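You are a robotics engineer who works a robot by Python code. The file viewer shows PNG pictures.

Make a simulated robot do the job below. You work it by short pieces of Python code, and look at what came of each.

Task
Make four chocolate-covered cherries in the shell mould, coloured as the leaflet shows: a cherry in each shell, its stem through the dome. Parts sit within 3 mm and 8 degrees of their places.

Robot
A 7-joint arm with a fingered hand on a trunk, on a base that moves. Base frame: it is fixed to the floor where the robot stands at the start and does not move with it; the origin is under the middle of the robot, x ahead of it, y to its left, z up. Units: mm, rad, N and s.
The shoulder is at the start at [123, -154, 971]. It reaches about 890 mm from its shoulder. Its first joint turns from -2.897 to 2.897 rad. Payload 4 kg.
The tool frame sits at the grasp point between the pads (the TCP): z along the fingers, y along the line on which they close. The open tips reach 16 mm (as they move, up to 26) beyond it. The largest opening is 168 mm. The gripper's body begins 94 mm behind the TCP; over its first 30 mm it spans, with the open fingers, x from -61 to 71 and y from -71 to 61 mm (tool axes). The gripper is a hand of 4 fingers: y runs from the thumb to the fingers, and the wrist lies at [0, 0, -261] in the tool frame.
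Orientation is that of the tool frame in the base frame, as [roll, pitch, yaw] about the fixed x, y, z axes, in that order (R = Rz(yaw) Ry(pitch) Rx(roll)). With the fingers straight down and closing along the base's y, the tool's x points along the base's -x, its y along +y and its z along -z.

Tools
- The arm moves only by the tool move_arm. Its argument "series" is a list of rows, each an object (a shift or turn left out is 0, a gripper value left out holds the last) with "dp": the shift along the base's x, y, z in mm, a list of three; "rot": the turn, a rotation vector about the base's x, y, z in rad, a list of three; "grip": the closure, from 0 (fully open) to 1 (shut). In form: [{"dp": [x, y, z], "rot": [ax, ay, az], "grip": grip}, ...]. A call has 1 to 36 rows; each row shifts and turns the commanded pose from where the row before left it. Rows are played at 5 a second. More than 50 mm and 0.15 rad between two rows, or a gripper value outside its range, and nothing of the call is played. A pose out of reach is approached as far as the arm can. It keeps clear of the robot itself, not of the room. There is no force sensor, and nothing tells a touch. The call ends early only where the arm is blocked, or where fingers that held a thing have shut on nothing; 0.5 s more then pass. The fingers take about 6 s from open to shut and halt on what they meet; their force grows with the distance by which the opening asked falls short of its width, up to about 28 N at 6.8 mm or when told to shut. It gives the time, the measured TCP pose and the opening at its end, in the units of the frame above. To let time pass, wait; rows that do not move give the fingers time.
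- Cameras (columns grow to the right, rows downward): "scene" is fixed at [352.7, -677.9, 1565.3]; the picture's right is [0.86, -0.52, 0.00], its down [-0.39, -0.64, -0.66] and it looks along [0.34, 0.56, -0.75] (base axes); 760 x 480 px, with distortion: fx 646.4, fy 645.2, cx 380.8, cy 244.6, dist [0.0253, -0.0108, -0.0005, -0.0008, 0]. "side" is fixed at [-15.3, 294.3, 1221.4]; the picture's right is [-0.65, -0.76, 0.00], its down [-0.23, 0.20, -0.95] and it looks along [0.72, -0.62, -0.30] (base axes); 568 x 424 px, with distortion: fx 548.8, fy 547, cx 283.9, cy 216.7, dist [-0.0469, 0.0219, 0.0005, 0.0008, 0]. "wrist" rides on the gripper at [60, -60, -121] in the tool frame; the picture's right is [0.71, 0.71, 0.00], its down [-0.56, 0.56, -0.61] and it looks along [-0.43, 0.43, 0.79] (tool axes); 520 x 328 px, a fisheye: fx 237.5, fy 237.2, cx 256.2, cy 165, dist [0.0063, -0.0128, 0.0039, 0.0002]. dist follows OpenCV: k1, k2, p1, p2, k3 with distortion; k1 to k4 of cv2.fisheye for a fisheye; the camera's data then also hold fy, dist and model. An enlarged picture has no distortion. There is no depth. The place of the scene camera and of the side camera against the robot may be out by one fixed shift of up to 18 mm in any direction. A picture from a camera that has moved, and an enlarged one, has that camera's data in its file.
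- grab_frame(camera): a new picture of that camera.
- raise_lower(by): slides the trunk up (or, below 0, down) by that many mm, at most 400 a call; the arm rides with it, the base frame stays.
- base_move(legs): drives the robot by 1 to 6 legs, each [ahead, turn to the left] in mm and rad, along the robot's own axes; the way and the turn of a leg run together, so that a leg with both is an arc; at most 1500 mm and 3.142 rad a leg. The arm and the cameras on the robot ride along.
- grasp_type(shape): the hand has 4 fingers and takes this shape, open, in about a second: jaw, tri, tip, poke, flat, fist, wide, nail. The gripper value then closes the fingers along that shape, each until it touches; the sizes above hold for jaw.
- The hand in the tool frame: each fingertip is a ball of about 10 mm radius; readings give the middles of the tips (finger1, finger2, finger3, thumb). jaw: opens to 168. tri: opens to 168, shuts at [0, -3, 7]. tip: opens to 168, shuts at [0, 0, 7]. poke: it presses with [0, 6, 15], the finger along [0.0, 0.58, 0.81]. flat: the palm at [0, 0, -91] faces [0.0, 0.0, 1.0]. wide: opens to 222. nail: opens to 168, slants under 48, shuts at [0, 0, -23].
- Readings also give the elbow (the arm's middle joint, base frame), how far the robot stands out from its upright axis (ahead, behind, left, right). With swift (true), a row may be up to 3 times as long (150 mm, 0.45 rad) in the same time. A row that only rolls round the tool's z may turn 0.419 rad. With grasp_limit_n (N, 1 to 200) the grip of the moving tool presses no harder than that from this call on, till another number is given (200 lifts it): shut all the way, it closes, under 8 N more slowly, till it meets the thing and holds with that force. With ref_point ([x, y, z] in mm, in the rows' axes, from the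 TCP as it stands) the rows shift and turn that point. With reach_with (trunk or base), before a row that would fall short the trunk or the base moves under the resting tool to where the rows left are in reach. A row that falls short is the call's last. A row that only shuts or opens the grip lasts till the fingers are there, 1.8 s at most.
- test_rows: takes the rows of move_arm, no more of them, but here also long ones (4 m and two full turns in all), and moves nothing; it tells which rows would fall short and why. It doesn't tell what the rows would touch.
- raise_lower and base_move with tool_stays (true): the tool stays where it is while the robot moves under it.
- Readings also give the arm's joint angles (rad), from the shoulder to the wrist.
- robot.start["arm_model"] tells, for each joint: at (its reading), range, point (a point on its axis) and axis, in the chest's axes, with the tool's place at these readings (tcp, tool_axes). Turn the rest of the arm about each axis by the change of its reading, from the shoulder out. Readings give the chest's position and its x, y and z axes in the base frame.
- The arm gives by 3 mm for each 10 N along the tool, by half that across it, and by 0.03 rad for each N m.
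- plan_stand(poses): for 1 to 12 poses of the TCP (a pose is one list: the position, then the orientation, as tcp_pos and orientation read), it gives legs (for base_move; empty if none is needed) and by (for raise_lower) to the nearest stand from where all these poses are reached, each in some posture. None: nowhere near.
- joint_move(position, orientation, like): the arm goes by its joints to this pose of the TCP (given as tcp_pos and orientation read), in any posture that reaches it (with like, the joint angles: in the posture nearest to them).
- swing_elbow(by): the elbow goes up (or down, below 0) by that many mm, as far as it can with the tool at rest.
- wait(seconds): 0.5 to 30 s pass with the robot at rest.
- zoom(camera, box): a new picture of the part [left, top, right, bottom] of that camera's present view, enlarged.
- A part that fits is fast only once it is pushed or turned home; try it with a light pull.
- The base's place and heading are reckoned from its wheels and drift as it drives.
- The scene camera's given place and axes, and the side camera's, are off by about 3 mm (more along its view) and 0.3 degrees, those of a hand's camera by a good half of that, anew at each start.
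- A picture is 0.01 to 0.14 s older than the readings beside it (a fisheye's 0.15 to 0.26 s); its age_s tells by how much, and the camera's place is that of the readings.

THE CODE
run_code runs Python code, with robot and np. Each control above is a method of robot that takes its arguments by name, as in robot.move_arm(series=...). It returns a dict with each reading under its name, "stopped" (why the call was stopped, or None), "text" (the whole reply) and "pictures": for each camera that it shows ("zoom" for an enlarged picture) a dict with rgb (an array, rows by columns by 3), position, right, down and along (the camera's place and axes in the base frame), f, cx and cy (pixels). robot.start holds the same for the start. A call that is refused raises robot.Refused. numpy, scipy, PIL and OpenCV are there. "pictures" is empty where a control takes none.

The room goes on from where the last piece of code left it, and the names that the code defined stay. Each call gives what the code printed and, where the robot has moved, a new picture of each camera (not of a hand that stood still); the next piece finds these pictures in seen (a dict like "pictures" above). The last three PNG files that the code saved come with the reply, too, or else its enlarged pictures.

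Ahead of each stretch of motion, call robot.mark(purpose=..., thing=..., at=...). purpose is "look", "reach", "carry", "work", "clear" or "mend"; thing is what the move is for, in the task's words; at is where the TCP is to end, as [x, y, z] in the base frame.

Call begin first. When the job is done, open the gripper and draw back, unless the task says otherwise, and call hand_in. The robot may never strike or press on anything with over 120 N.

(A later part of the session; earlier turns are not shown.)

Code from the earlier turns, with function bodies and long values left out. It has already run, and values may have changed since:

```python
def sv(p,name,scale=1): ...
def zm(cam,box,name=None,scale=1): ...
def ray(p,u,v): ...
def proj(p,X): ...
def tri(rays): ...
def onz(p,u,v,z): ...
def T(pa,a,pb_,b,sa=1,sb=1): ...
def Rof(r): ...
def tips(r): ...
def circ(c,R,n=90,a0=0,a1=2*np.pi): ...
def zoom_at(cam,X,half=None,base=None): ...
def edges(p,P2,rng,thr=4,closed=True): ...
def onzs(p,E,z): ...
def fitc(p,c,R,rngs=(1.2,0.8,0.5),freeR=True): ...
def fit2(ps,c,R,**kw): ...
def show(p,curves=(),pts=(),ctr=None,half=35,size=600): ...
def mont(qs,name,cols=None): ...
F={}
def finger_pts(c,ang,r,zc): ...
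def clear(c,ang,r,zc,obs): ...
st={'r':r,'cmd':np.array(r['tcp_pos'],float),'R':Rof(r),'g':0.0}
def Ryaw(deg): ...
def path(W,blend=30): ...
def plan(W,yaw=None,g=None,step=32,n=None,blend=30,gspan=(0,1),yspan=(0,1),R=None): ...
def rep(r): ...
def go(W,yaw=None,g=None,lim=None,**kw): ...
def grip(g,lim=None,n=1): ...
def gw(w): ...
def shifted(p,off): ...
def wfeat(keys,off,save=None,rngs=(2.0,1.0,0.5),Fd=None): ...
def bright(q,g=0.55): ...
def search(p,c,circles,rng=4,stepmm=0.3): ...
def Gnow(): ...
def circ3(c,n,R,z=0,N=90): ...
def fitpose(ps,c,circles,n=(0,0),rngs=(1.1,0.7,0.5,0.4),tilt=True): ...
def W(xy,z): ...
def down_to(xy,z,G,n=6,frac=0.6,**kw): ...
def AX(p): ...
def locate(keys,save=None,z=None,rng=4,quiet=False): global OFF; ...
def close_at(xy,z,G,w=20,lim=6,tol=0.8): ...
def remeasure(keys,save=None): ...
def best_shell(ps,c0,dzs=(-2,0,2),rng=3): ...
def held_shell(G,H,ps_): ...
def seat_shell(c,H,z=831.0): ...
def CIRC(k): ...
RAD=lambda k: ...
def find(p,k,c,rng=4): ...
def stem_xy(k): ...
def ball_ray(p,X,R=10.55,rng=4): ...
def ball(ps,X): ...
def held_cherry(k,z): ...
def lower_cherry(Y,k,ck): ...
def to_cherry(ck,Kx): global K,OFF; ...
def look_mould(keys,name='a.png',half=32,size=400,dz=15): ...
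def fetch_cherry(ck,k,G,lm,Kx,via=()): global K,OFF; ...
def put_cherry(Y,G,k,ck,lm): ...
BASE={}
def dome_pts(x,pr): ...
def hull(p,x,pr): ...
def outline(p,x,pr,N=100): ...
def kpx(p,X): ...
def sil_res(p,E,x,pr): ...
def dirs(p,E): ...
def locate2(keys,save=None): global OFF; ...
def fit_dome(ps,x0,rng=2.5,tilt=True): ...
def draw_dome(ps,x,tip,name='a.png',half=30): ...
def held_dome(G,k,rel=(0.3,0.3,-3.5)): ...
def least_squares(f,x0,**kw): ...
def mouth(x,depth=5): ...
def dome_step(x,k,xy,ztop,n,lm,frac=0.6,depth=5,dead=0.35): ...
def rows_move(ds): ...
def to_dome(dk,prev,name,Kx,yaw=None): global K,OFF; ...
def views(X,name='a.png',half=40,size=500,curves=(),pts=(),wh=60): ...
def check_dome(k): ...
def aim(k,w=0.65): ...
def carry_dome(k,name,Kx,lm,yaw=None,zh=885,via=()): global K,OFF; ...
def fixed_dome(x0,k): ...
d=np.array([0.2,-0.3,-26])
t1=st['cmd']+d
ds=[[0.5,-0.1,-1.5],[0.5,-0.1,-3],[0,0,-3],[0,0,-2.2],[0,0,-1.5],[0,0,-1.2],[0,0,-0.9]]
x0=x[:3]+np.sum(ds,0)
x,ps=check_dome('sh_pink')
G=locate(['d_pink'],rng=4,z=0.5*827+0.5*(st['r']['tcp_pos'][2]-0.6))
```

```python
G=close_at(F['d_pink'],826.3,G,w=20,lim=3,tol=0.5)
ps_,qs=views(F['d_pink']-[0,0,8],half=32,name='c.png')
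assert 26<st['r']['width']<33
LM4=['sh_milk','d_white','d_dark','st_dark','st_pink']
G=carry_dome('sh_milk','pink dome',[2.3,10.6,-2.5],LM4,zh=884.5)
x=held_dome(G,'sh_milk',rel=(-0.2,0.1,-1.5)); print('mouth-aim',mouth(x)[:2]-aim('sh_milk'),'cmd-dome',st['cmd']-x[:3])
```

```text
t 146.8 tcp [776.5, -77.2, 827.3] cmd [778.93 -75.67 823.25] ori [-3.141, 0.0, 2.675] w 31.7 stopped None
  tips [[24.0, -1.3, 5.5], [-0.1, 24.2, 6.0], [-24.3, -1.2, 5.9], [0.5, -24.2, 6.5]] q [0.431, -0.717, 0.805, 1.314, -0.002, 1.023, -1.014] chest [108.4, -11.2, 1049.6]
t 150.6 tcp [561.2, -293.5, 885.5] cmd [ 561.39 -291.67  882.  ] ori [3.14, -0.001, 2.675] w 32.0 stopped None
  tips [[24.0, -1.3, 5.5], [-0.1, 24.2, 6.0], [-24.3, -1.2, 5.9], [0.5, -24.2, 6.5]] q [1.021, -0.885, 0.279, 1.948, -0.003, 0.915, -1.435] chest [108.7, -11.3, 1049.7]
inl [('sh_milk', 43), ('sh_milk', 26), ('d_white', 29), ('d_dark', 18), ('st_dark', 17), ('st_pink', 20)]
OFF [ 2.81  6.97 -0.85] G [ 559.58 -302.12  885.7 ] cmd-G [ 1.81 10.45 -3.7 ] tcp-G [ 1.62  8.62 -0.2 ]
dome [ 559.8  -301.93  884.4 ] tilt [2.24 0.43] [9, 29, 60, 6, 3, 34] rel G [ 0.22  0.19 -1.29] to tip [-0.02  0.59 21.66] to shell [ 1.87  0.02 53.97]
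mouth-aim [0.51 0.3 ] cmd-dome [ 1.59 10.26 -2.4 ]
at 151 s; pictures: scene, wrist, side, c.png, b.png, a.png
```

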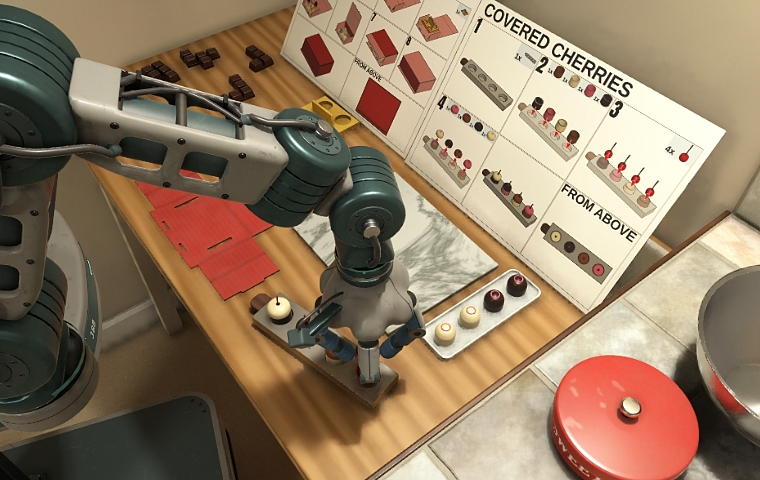

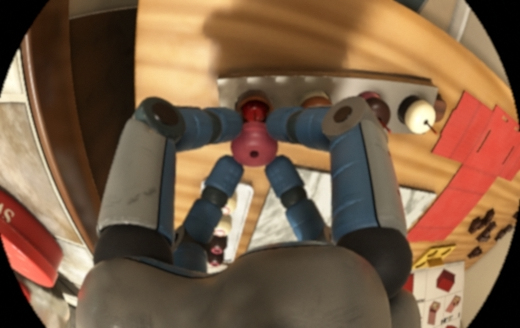

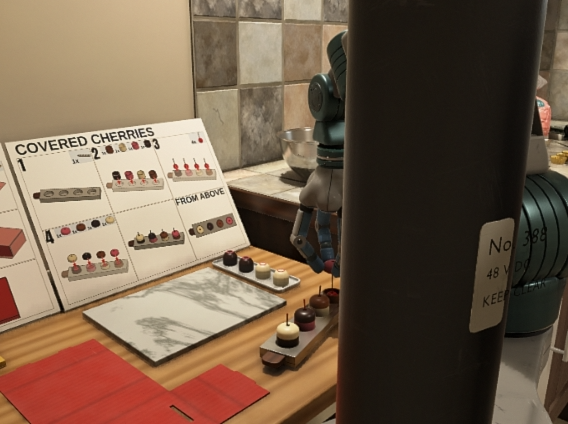

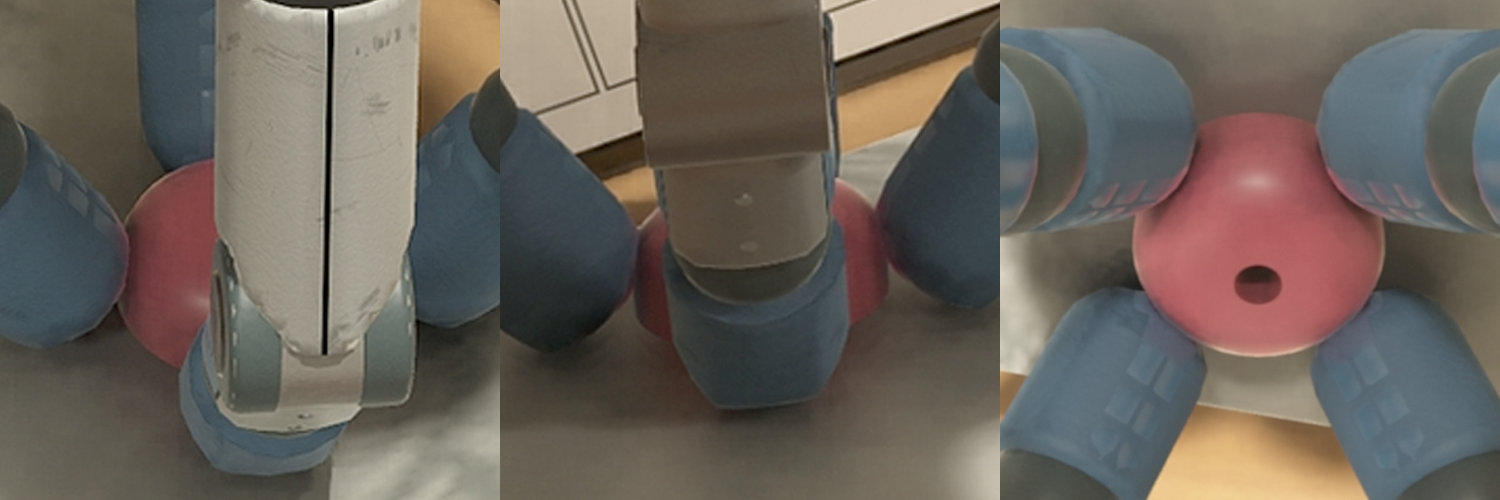

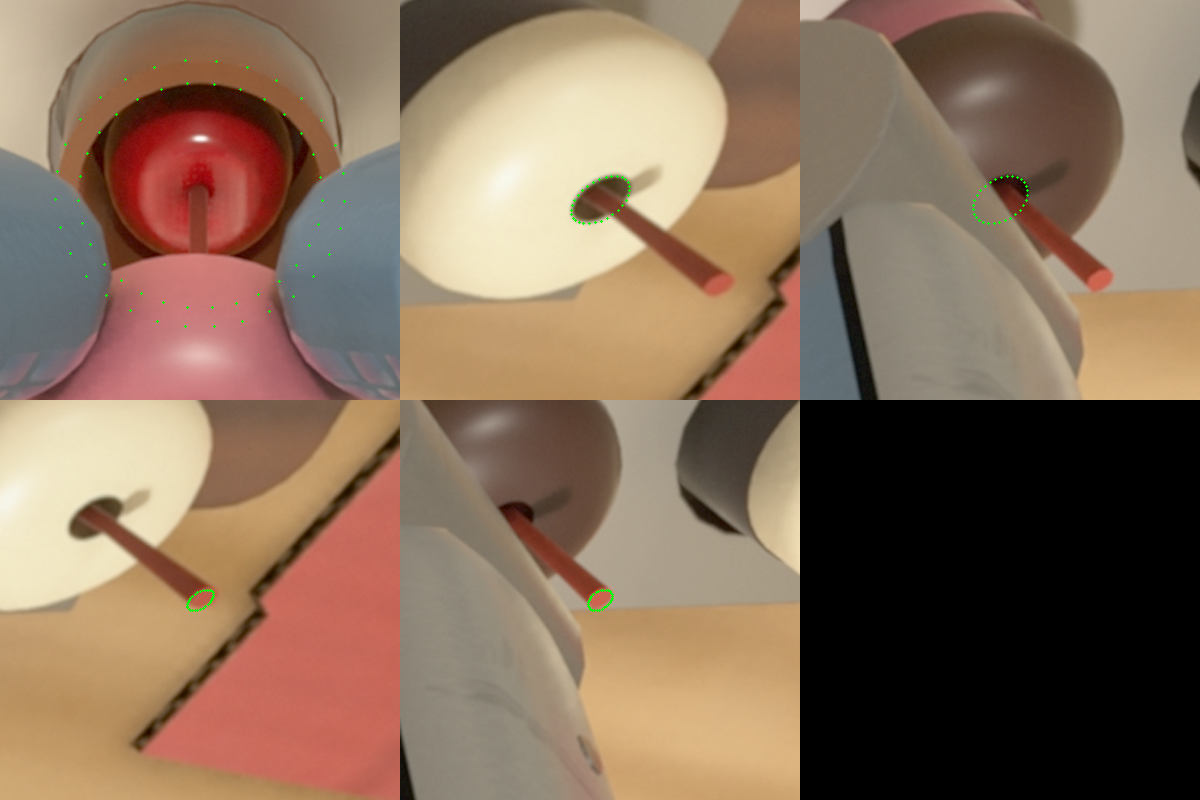

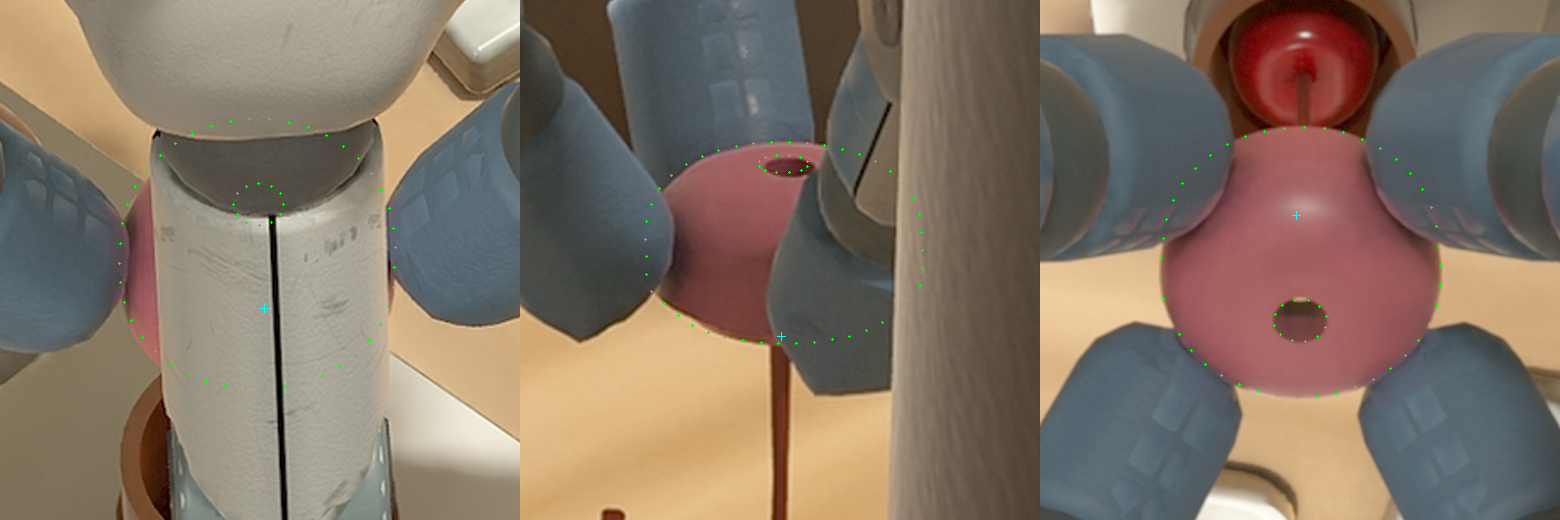

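```python
x[:3]+=[-0.35,-0.3,-0.4]
x=dome_step(x,'sh_milk',aim('sh_milk'),F['st_milk'][2]-5,8,LM4,frac=0.87); print('cmd-dome',st['cmd']-x[:3])
```

```text
step [  0.     0.   -26.26]
t 152.5 tcp [560.9, -292.8, 858.3] cmd [ 561.39 -291.67  855.74] ori [3.14, 0.0, 2.675] w 31.5 stopped None
  tips [[24.0, -1.3, 5.5], [-0.1, 24.2, 6.0], [-24.3, -1.2, 5.9], [0.5, -24.2, 6.5]] q [1.021, -0.887, 0.33, 1.983, -0.002, 0.829, -1.435] chest [108.6, -11.2, 1049.7]
inl [('sh_milk', 21), ('sh_milk', 21), ('d_white', 37), ('d_dark', 36), ('st_dark', 17), ('st_pink', 29)]
OFF [3.96 8.03 1.58] G [ 558.48 -302.12  858.3 ] cmd-G [ 2.92 10.46 -2.56] tcp-G [ 2.42  9.32 -0.  ]
dome [ 557.83 -302.    857.45] tilt [-0.93  0.58] [16, 30, 56, 8, 31, 10] rel G [-0.65  0.13 -0.85] to tip [-1.99  0.52 -5.29] to shell [-0.1  -0.04 27.02]
mouth-aim [-1.18  0.22]
cmd-dome [ 3.56 10.33 -1.71]
at 153 s; pictures: scene, wrist, side, a.png
```

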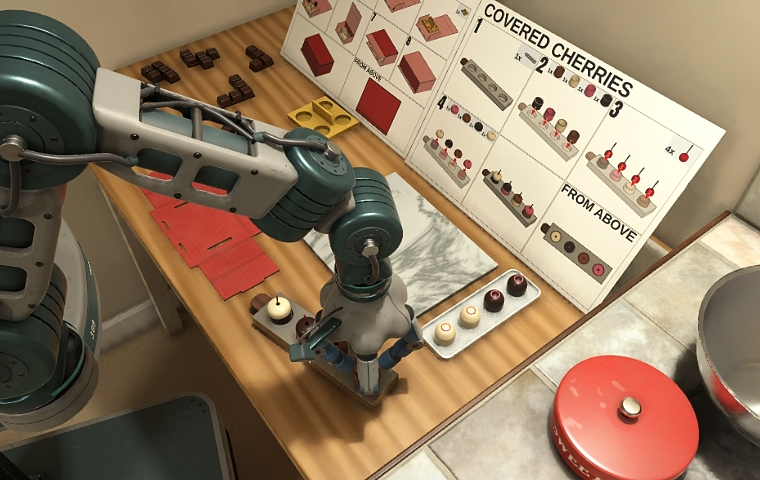

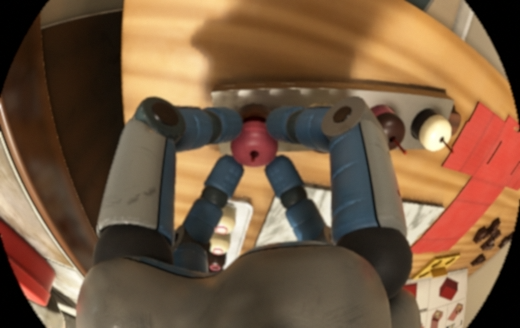

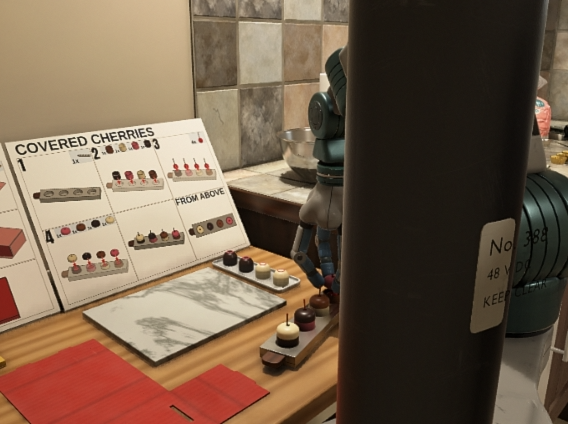

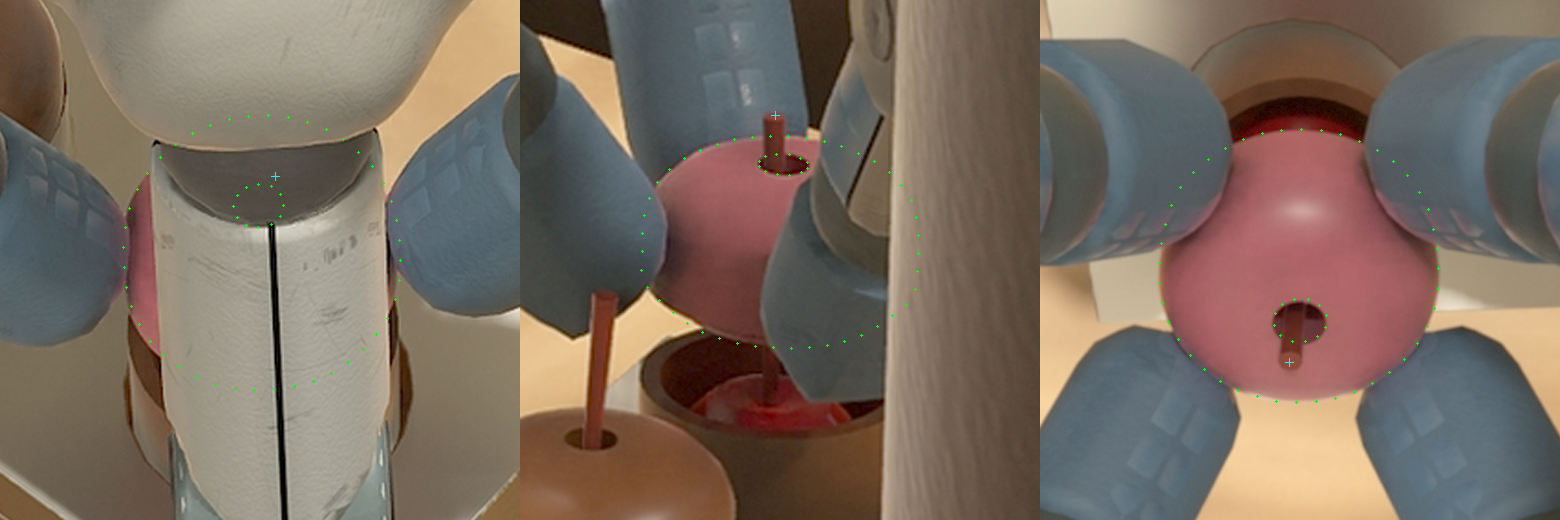

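```python
rel=x[:3]-st['G']
rows_move([[-0.2,0.05,-1.5],[-0.2,0.05,-3],[0,0,-3],[0,0,-2.2],[0,0,-1.5],[0,0,-1.2],[0,0,-0.9]])
G=locate2(LM4); x=held_dome(G,'sh_milk',rel=rel)
```

```text
t 154.2 tcp [559.5, -294.3, 845.7] cmd [ 560.99 -291.57  842.44] ori [3.14, 0.0, 2.675] w 31.2 stopped None
  tips [[24.0, -1.3, 5.5], [-0.1, 24.2, 6.0], [-24.3, -1.2, 5.9], [0.5, -24.2, 6.5]] q [1.021, -0.885, 0.361, 1.993, -0.003, 0.789, -1.436] chest [108.5, -11.2, 1049.7]
inl [('sh_milk', 8), ('sh_milk', 10), ('d_white', 33), ('d_dark', 37), ('st_dark', 22), ('st_pink', 36)]
OFF [4.02 7.56 1.37] G [ 558.75 -302.19  844.98] cmd-G [ 2.25 10.62 -2.55] tcp-G [0.75 7.89 0.72]
dome [ 558.15 -302.22  844.68] tilt [0.26 0.78] [19, 30, 48, 20, 32] rel G [-0.59 -0.03 -0.31] to tip [ -1.67   0.3  -18.06] to shell [ 0.21 -0.26 14.24]
at 154 s; pictures: scene, wrist, side, a.png
```

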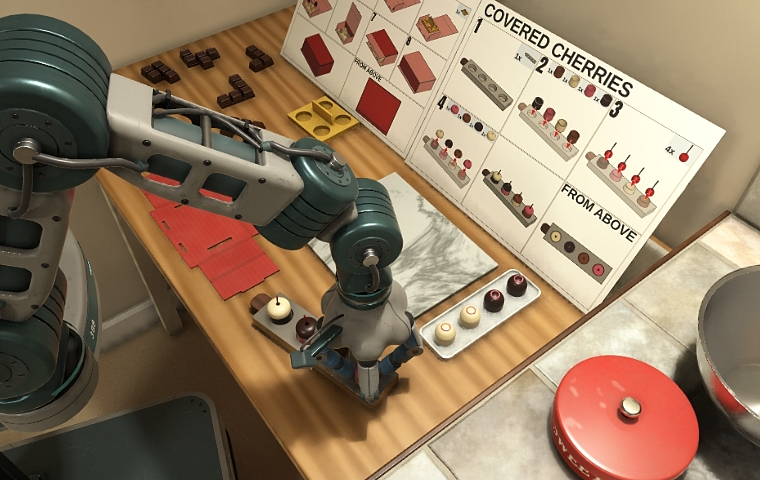

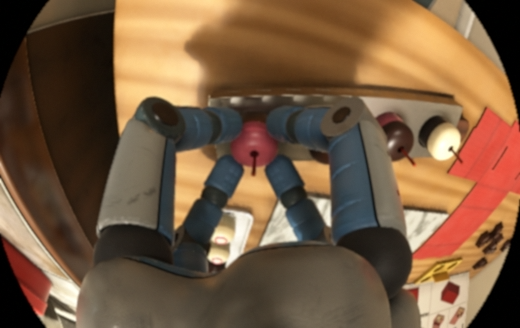

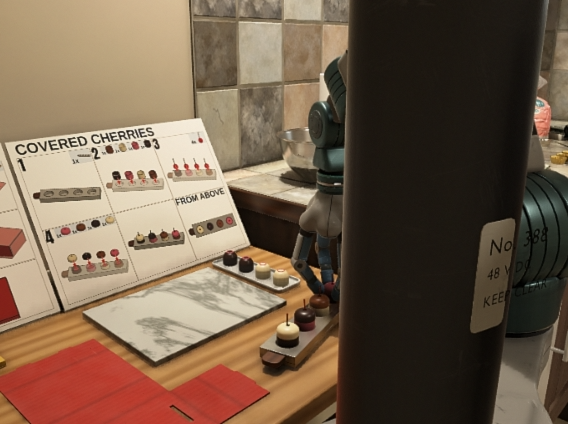

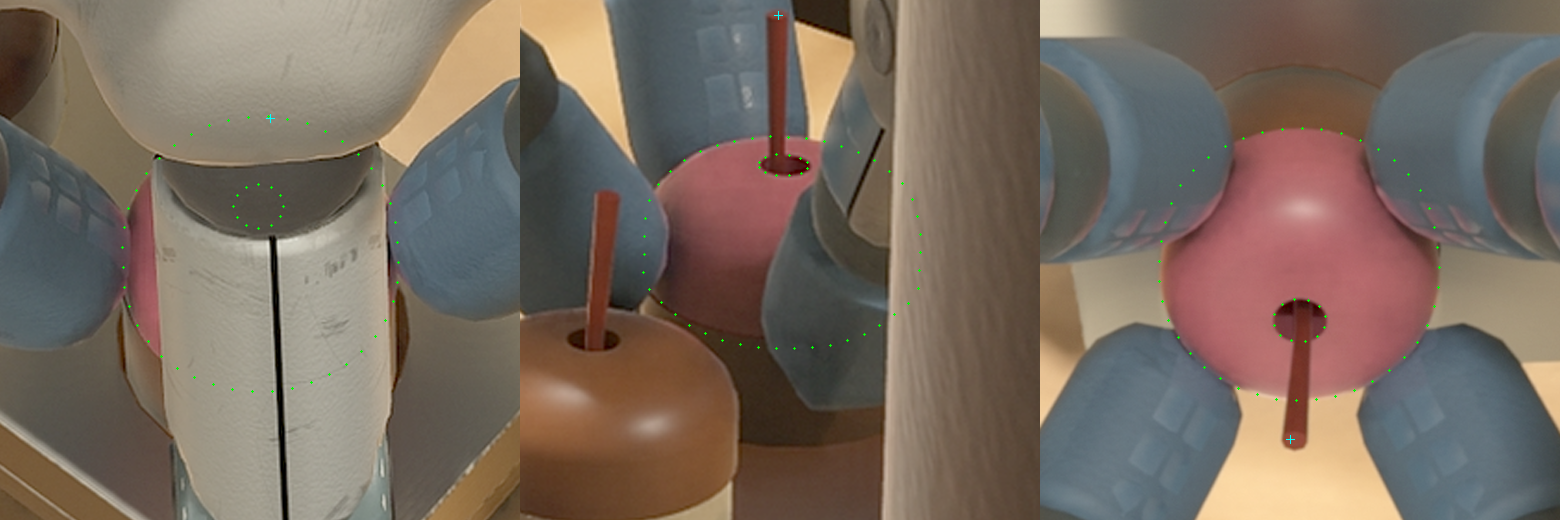

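```python
robot.mark(purpose='clear',thing='pink dome',at=[600,-170,1010])
grip(gw(44))
go([st['cmd']+[0,0,85],[600,-170,1010]],blend=35,g=0.0,gspan=(0.3,1),n=18)
qs=[]
for k,h in zip(['sh_dark','sh_pink','sh_white','sh_milk'],['H1','H2','H3','H4']):
    x,ps=check_dome(k); print('   dome-pocket',(x[:3]-F[h])[:2],'shell-pocket',(F[k]-F[h])[:2],'cherry-pocket',(BASE[k]-F[h])[:2])
    qs+=[show(bright(p,.75),[],[F['st_'+k[3:]]],x[:3]-[0,0,6],32,400) for p in ps]
mont(qs,'a.png',4)
zm('scene',[240,270,420,420],'b.png'); zm('side',[120,180,350,380],'c.png',2);
```

```text
t 155.3 tcp [560.5, -294.5, 844.7] cmd [ 560.99 -291.57  842.44] ori [3.14, 0.0, 2.675] w 44.8 stopped None
  tips [[30.6, -0.5, 6.9], [0.2, 31.4, 5.8], [-31.4, 0.7, 6.0], [0.5, -31.2, 6.0]] q [1.021, -0.885, 0.361, 1.993, -0.002, 0.787, -1.436] chest [108.6, -11.2, 1049.6]
t 159.3 tcp [599.0, -172.3, 1013.0] cmd [ 600. -170. 1010.] ori [3.14, 0.0, 2.675] w 167.8 stopped None
  tips [[94.2, -0.2, 7.0], [-0.1, 94.2, 6.8], [-92.4, -0.3, 6.9], [-0.3, -92.6, 6.5]] q [0.798, -0.963, 0.072, 1.747, -0.003, 1.321, -1.133] chest [109.4, -10.1, 1052.2]
sh_dark dome-shell [-0.65  0.26 14.2 ] tilt [-0.34  0.15] [93, 49, 93, 33, 32, 33]
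   dome-pocket [-1.38  0.03] shell-pocket [-0.74 -0.23] cherry-pocket [-1.21  1.01]
sh_pink dome-shell [-0.58 -0.32 14.04] tilt [0.95 1.09] [87, 45, 87, 32, 32, 32]
   dome-pocket [-0.55 -0.92] shell-pocket [ 0.04 -0.61] cherry-pocket [-1.18 -0.16]
sh_white dome-shell [-0.59 -0.22 14.12] tilt [0.36 0.2 ] [94, 65, 94, 32, 33, 32]
   dome-pocket [ 0.01 -0.24] shell-pocket [ 0.6  -0.02] cherry-pocket [-1.4   0.69]
sh_milk dome-shell [-0.18 -0.58 14.23] tilt [-0.16  0.31] [92, 46, 92, 33, 25, 33]
   dome-pocket [-0.28  0.23] shell-pocket [-0.1   0.81] cherry-pocket [0.66 0.64]
at 159 s; pictures: scene, wrist, side, a.png, b.png, c.png
```

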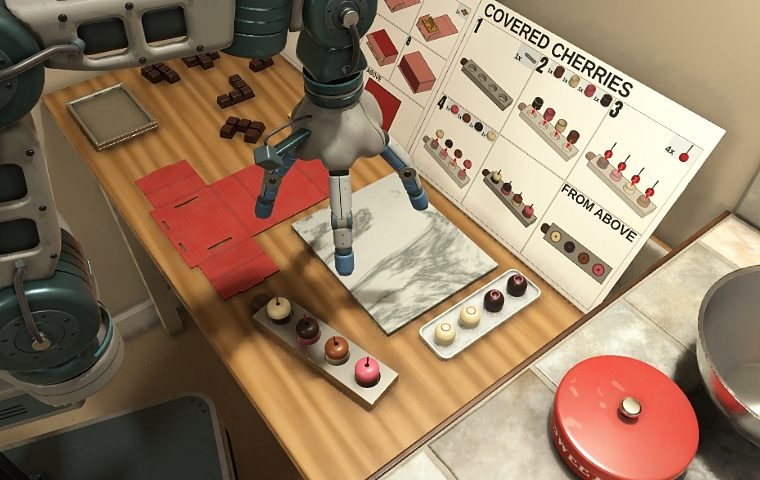

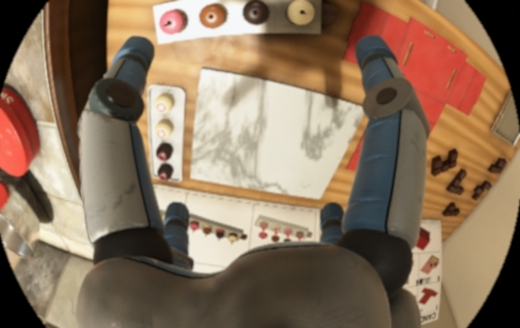

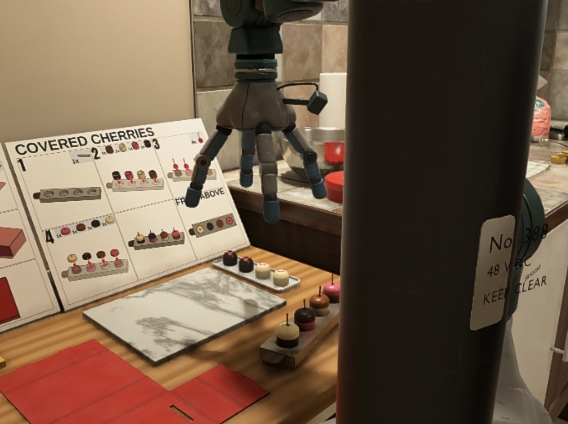

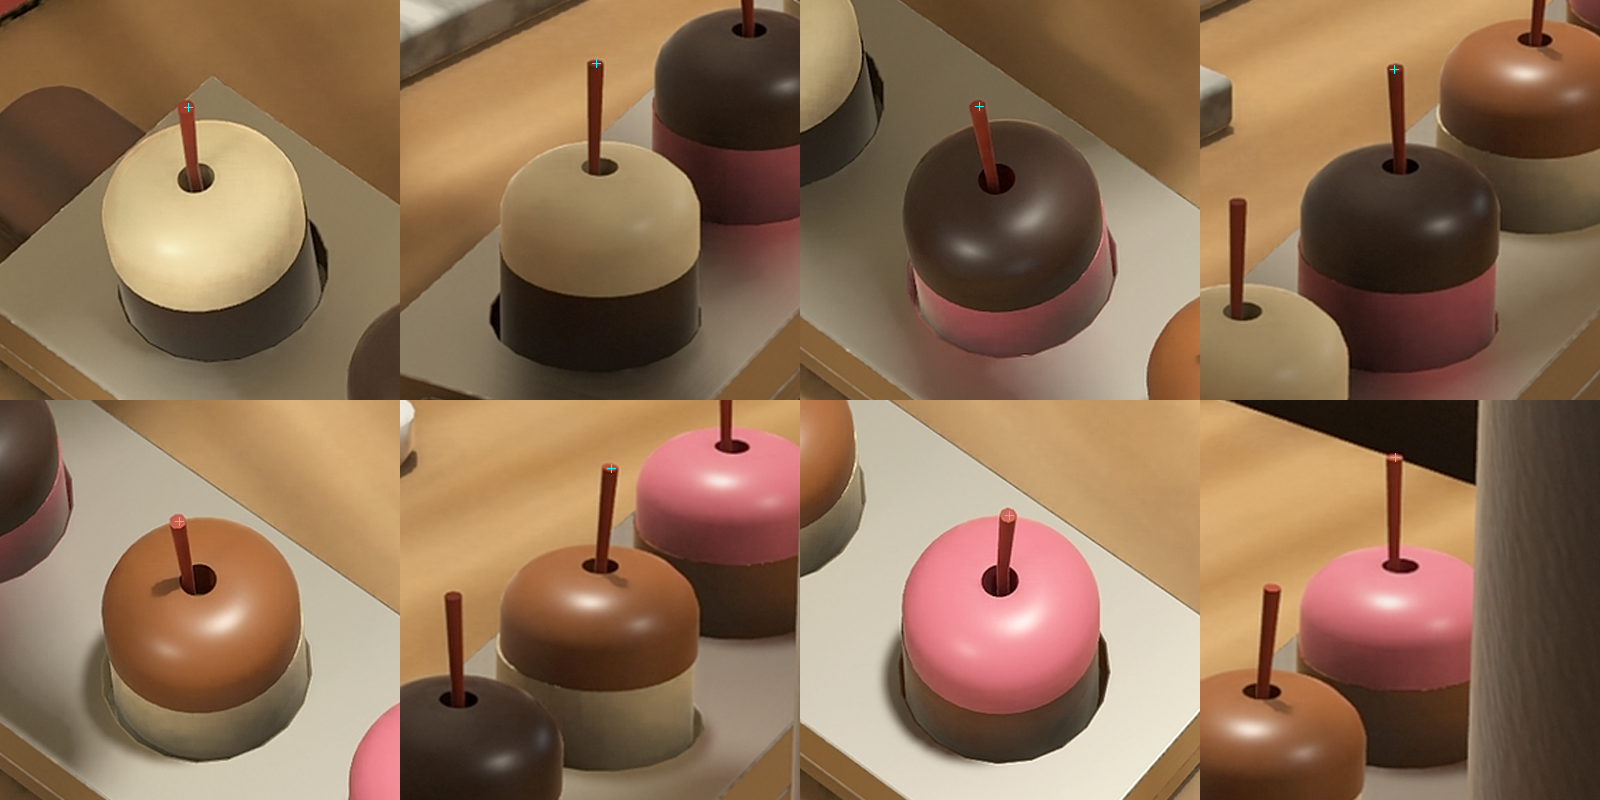

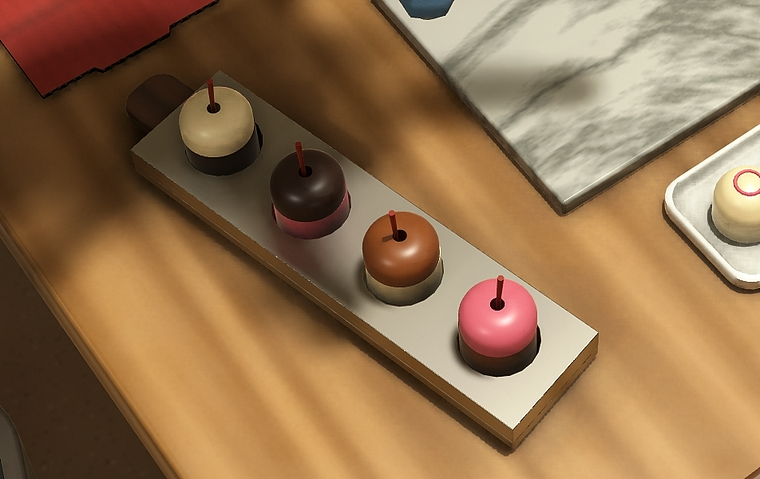

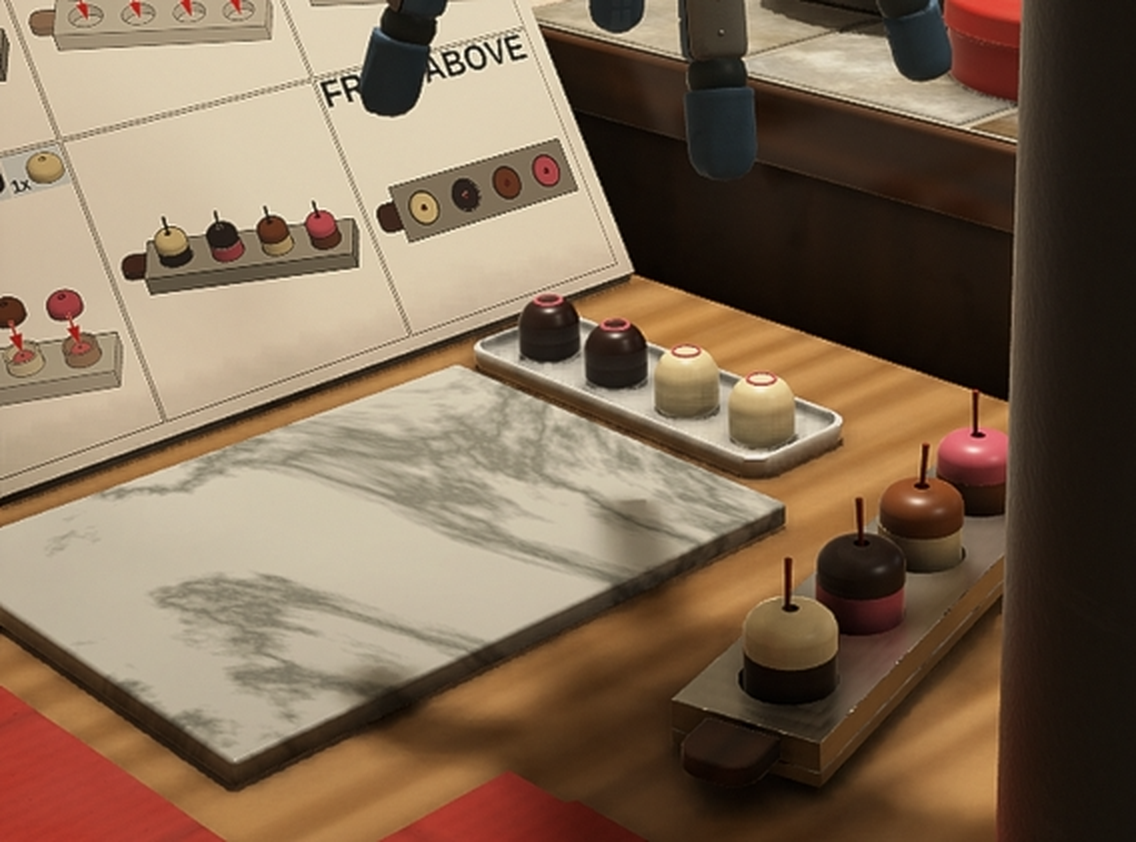

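Request:
hand_in()

```text
Handed in.
```

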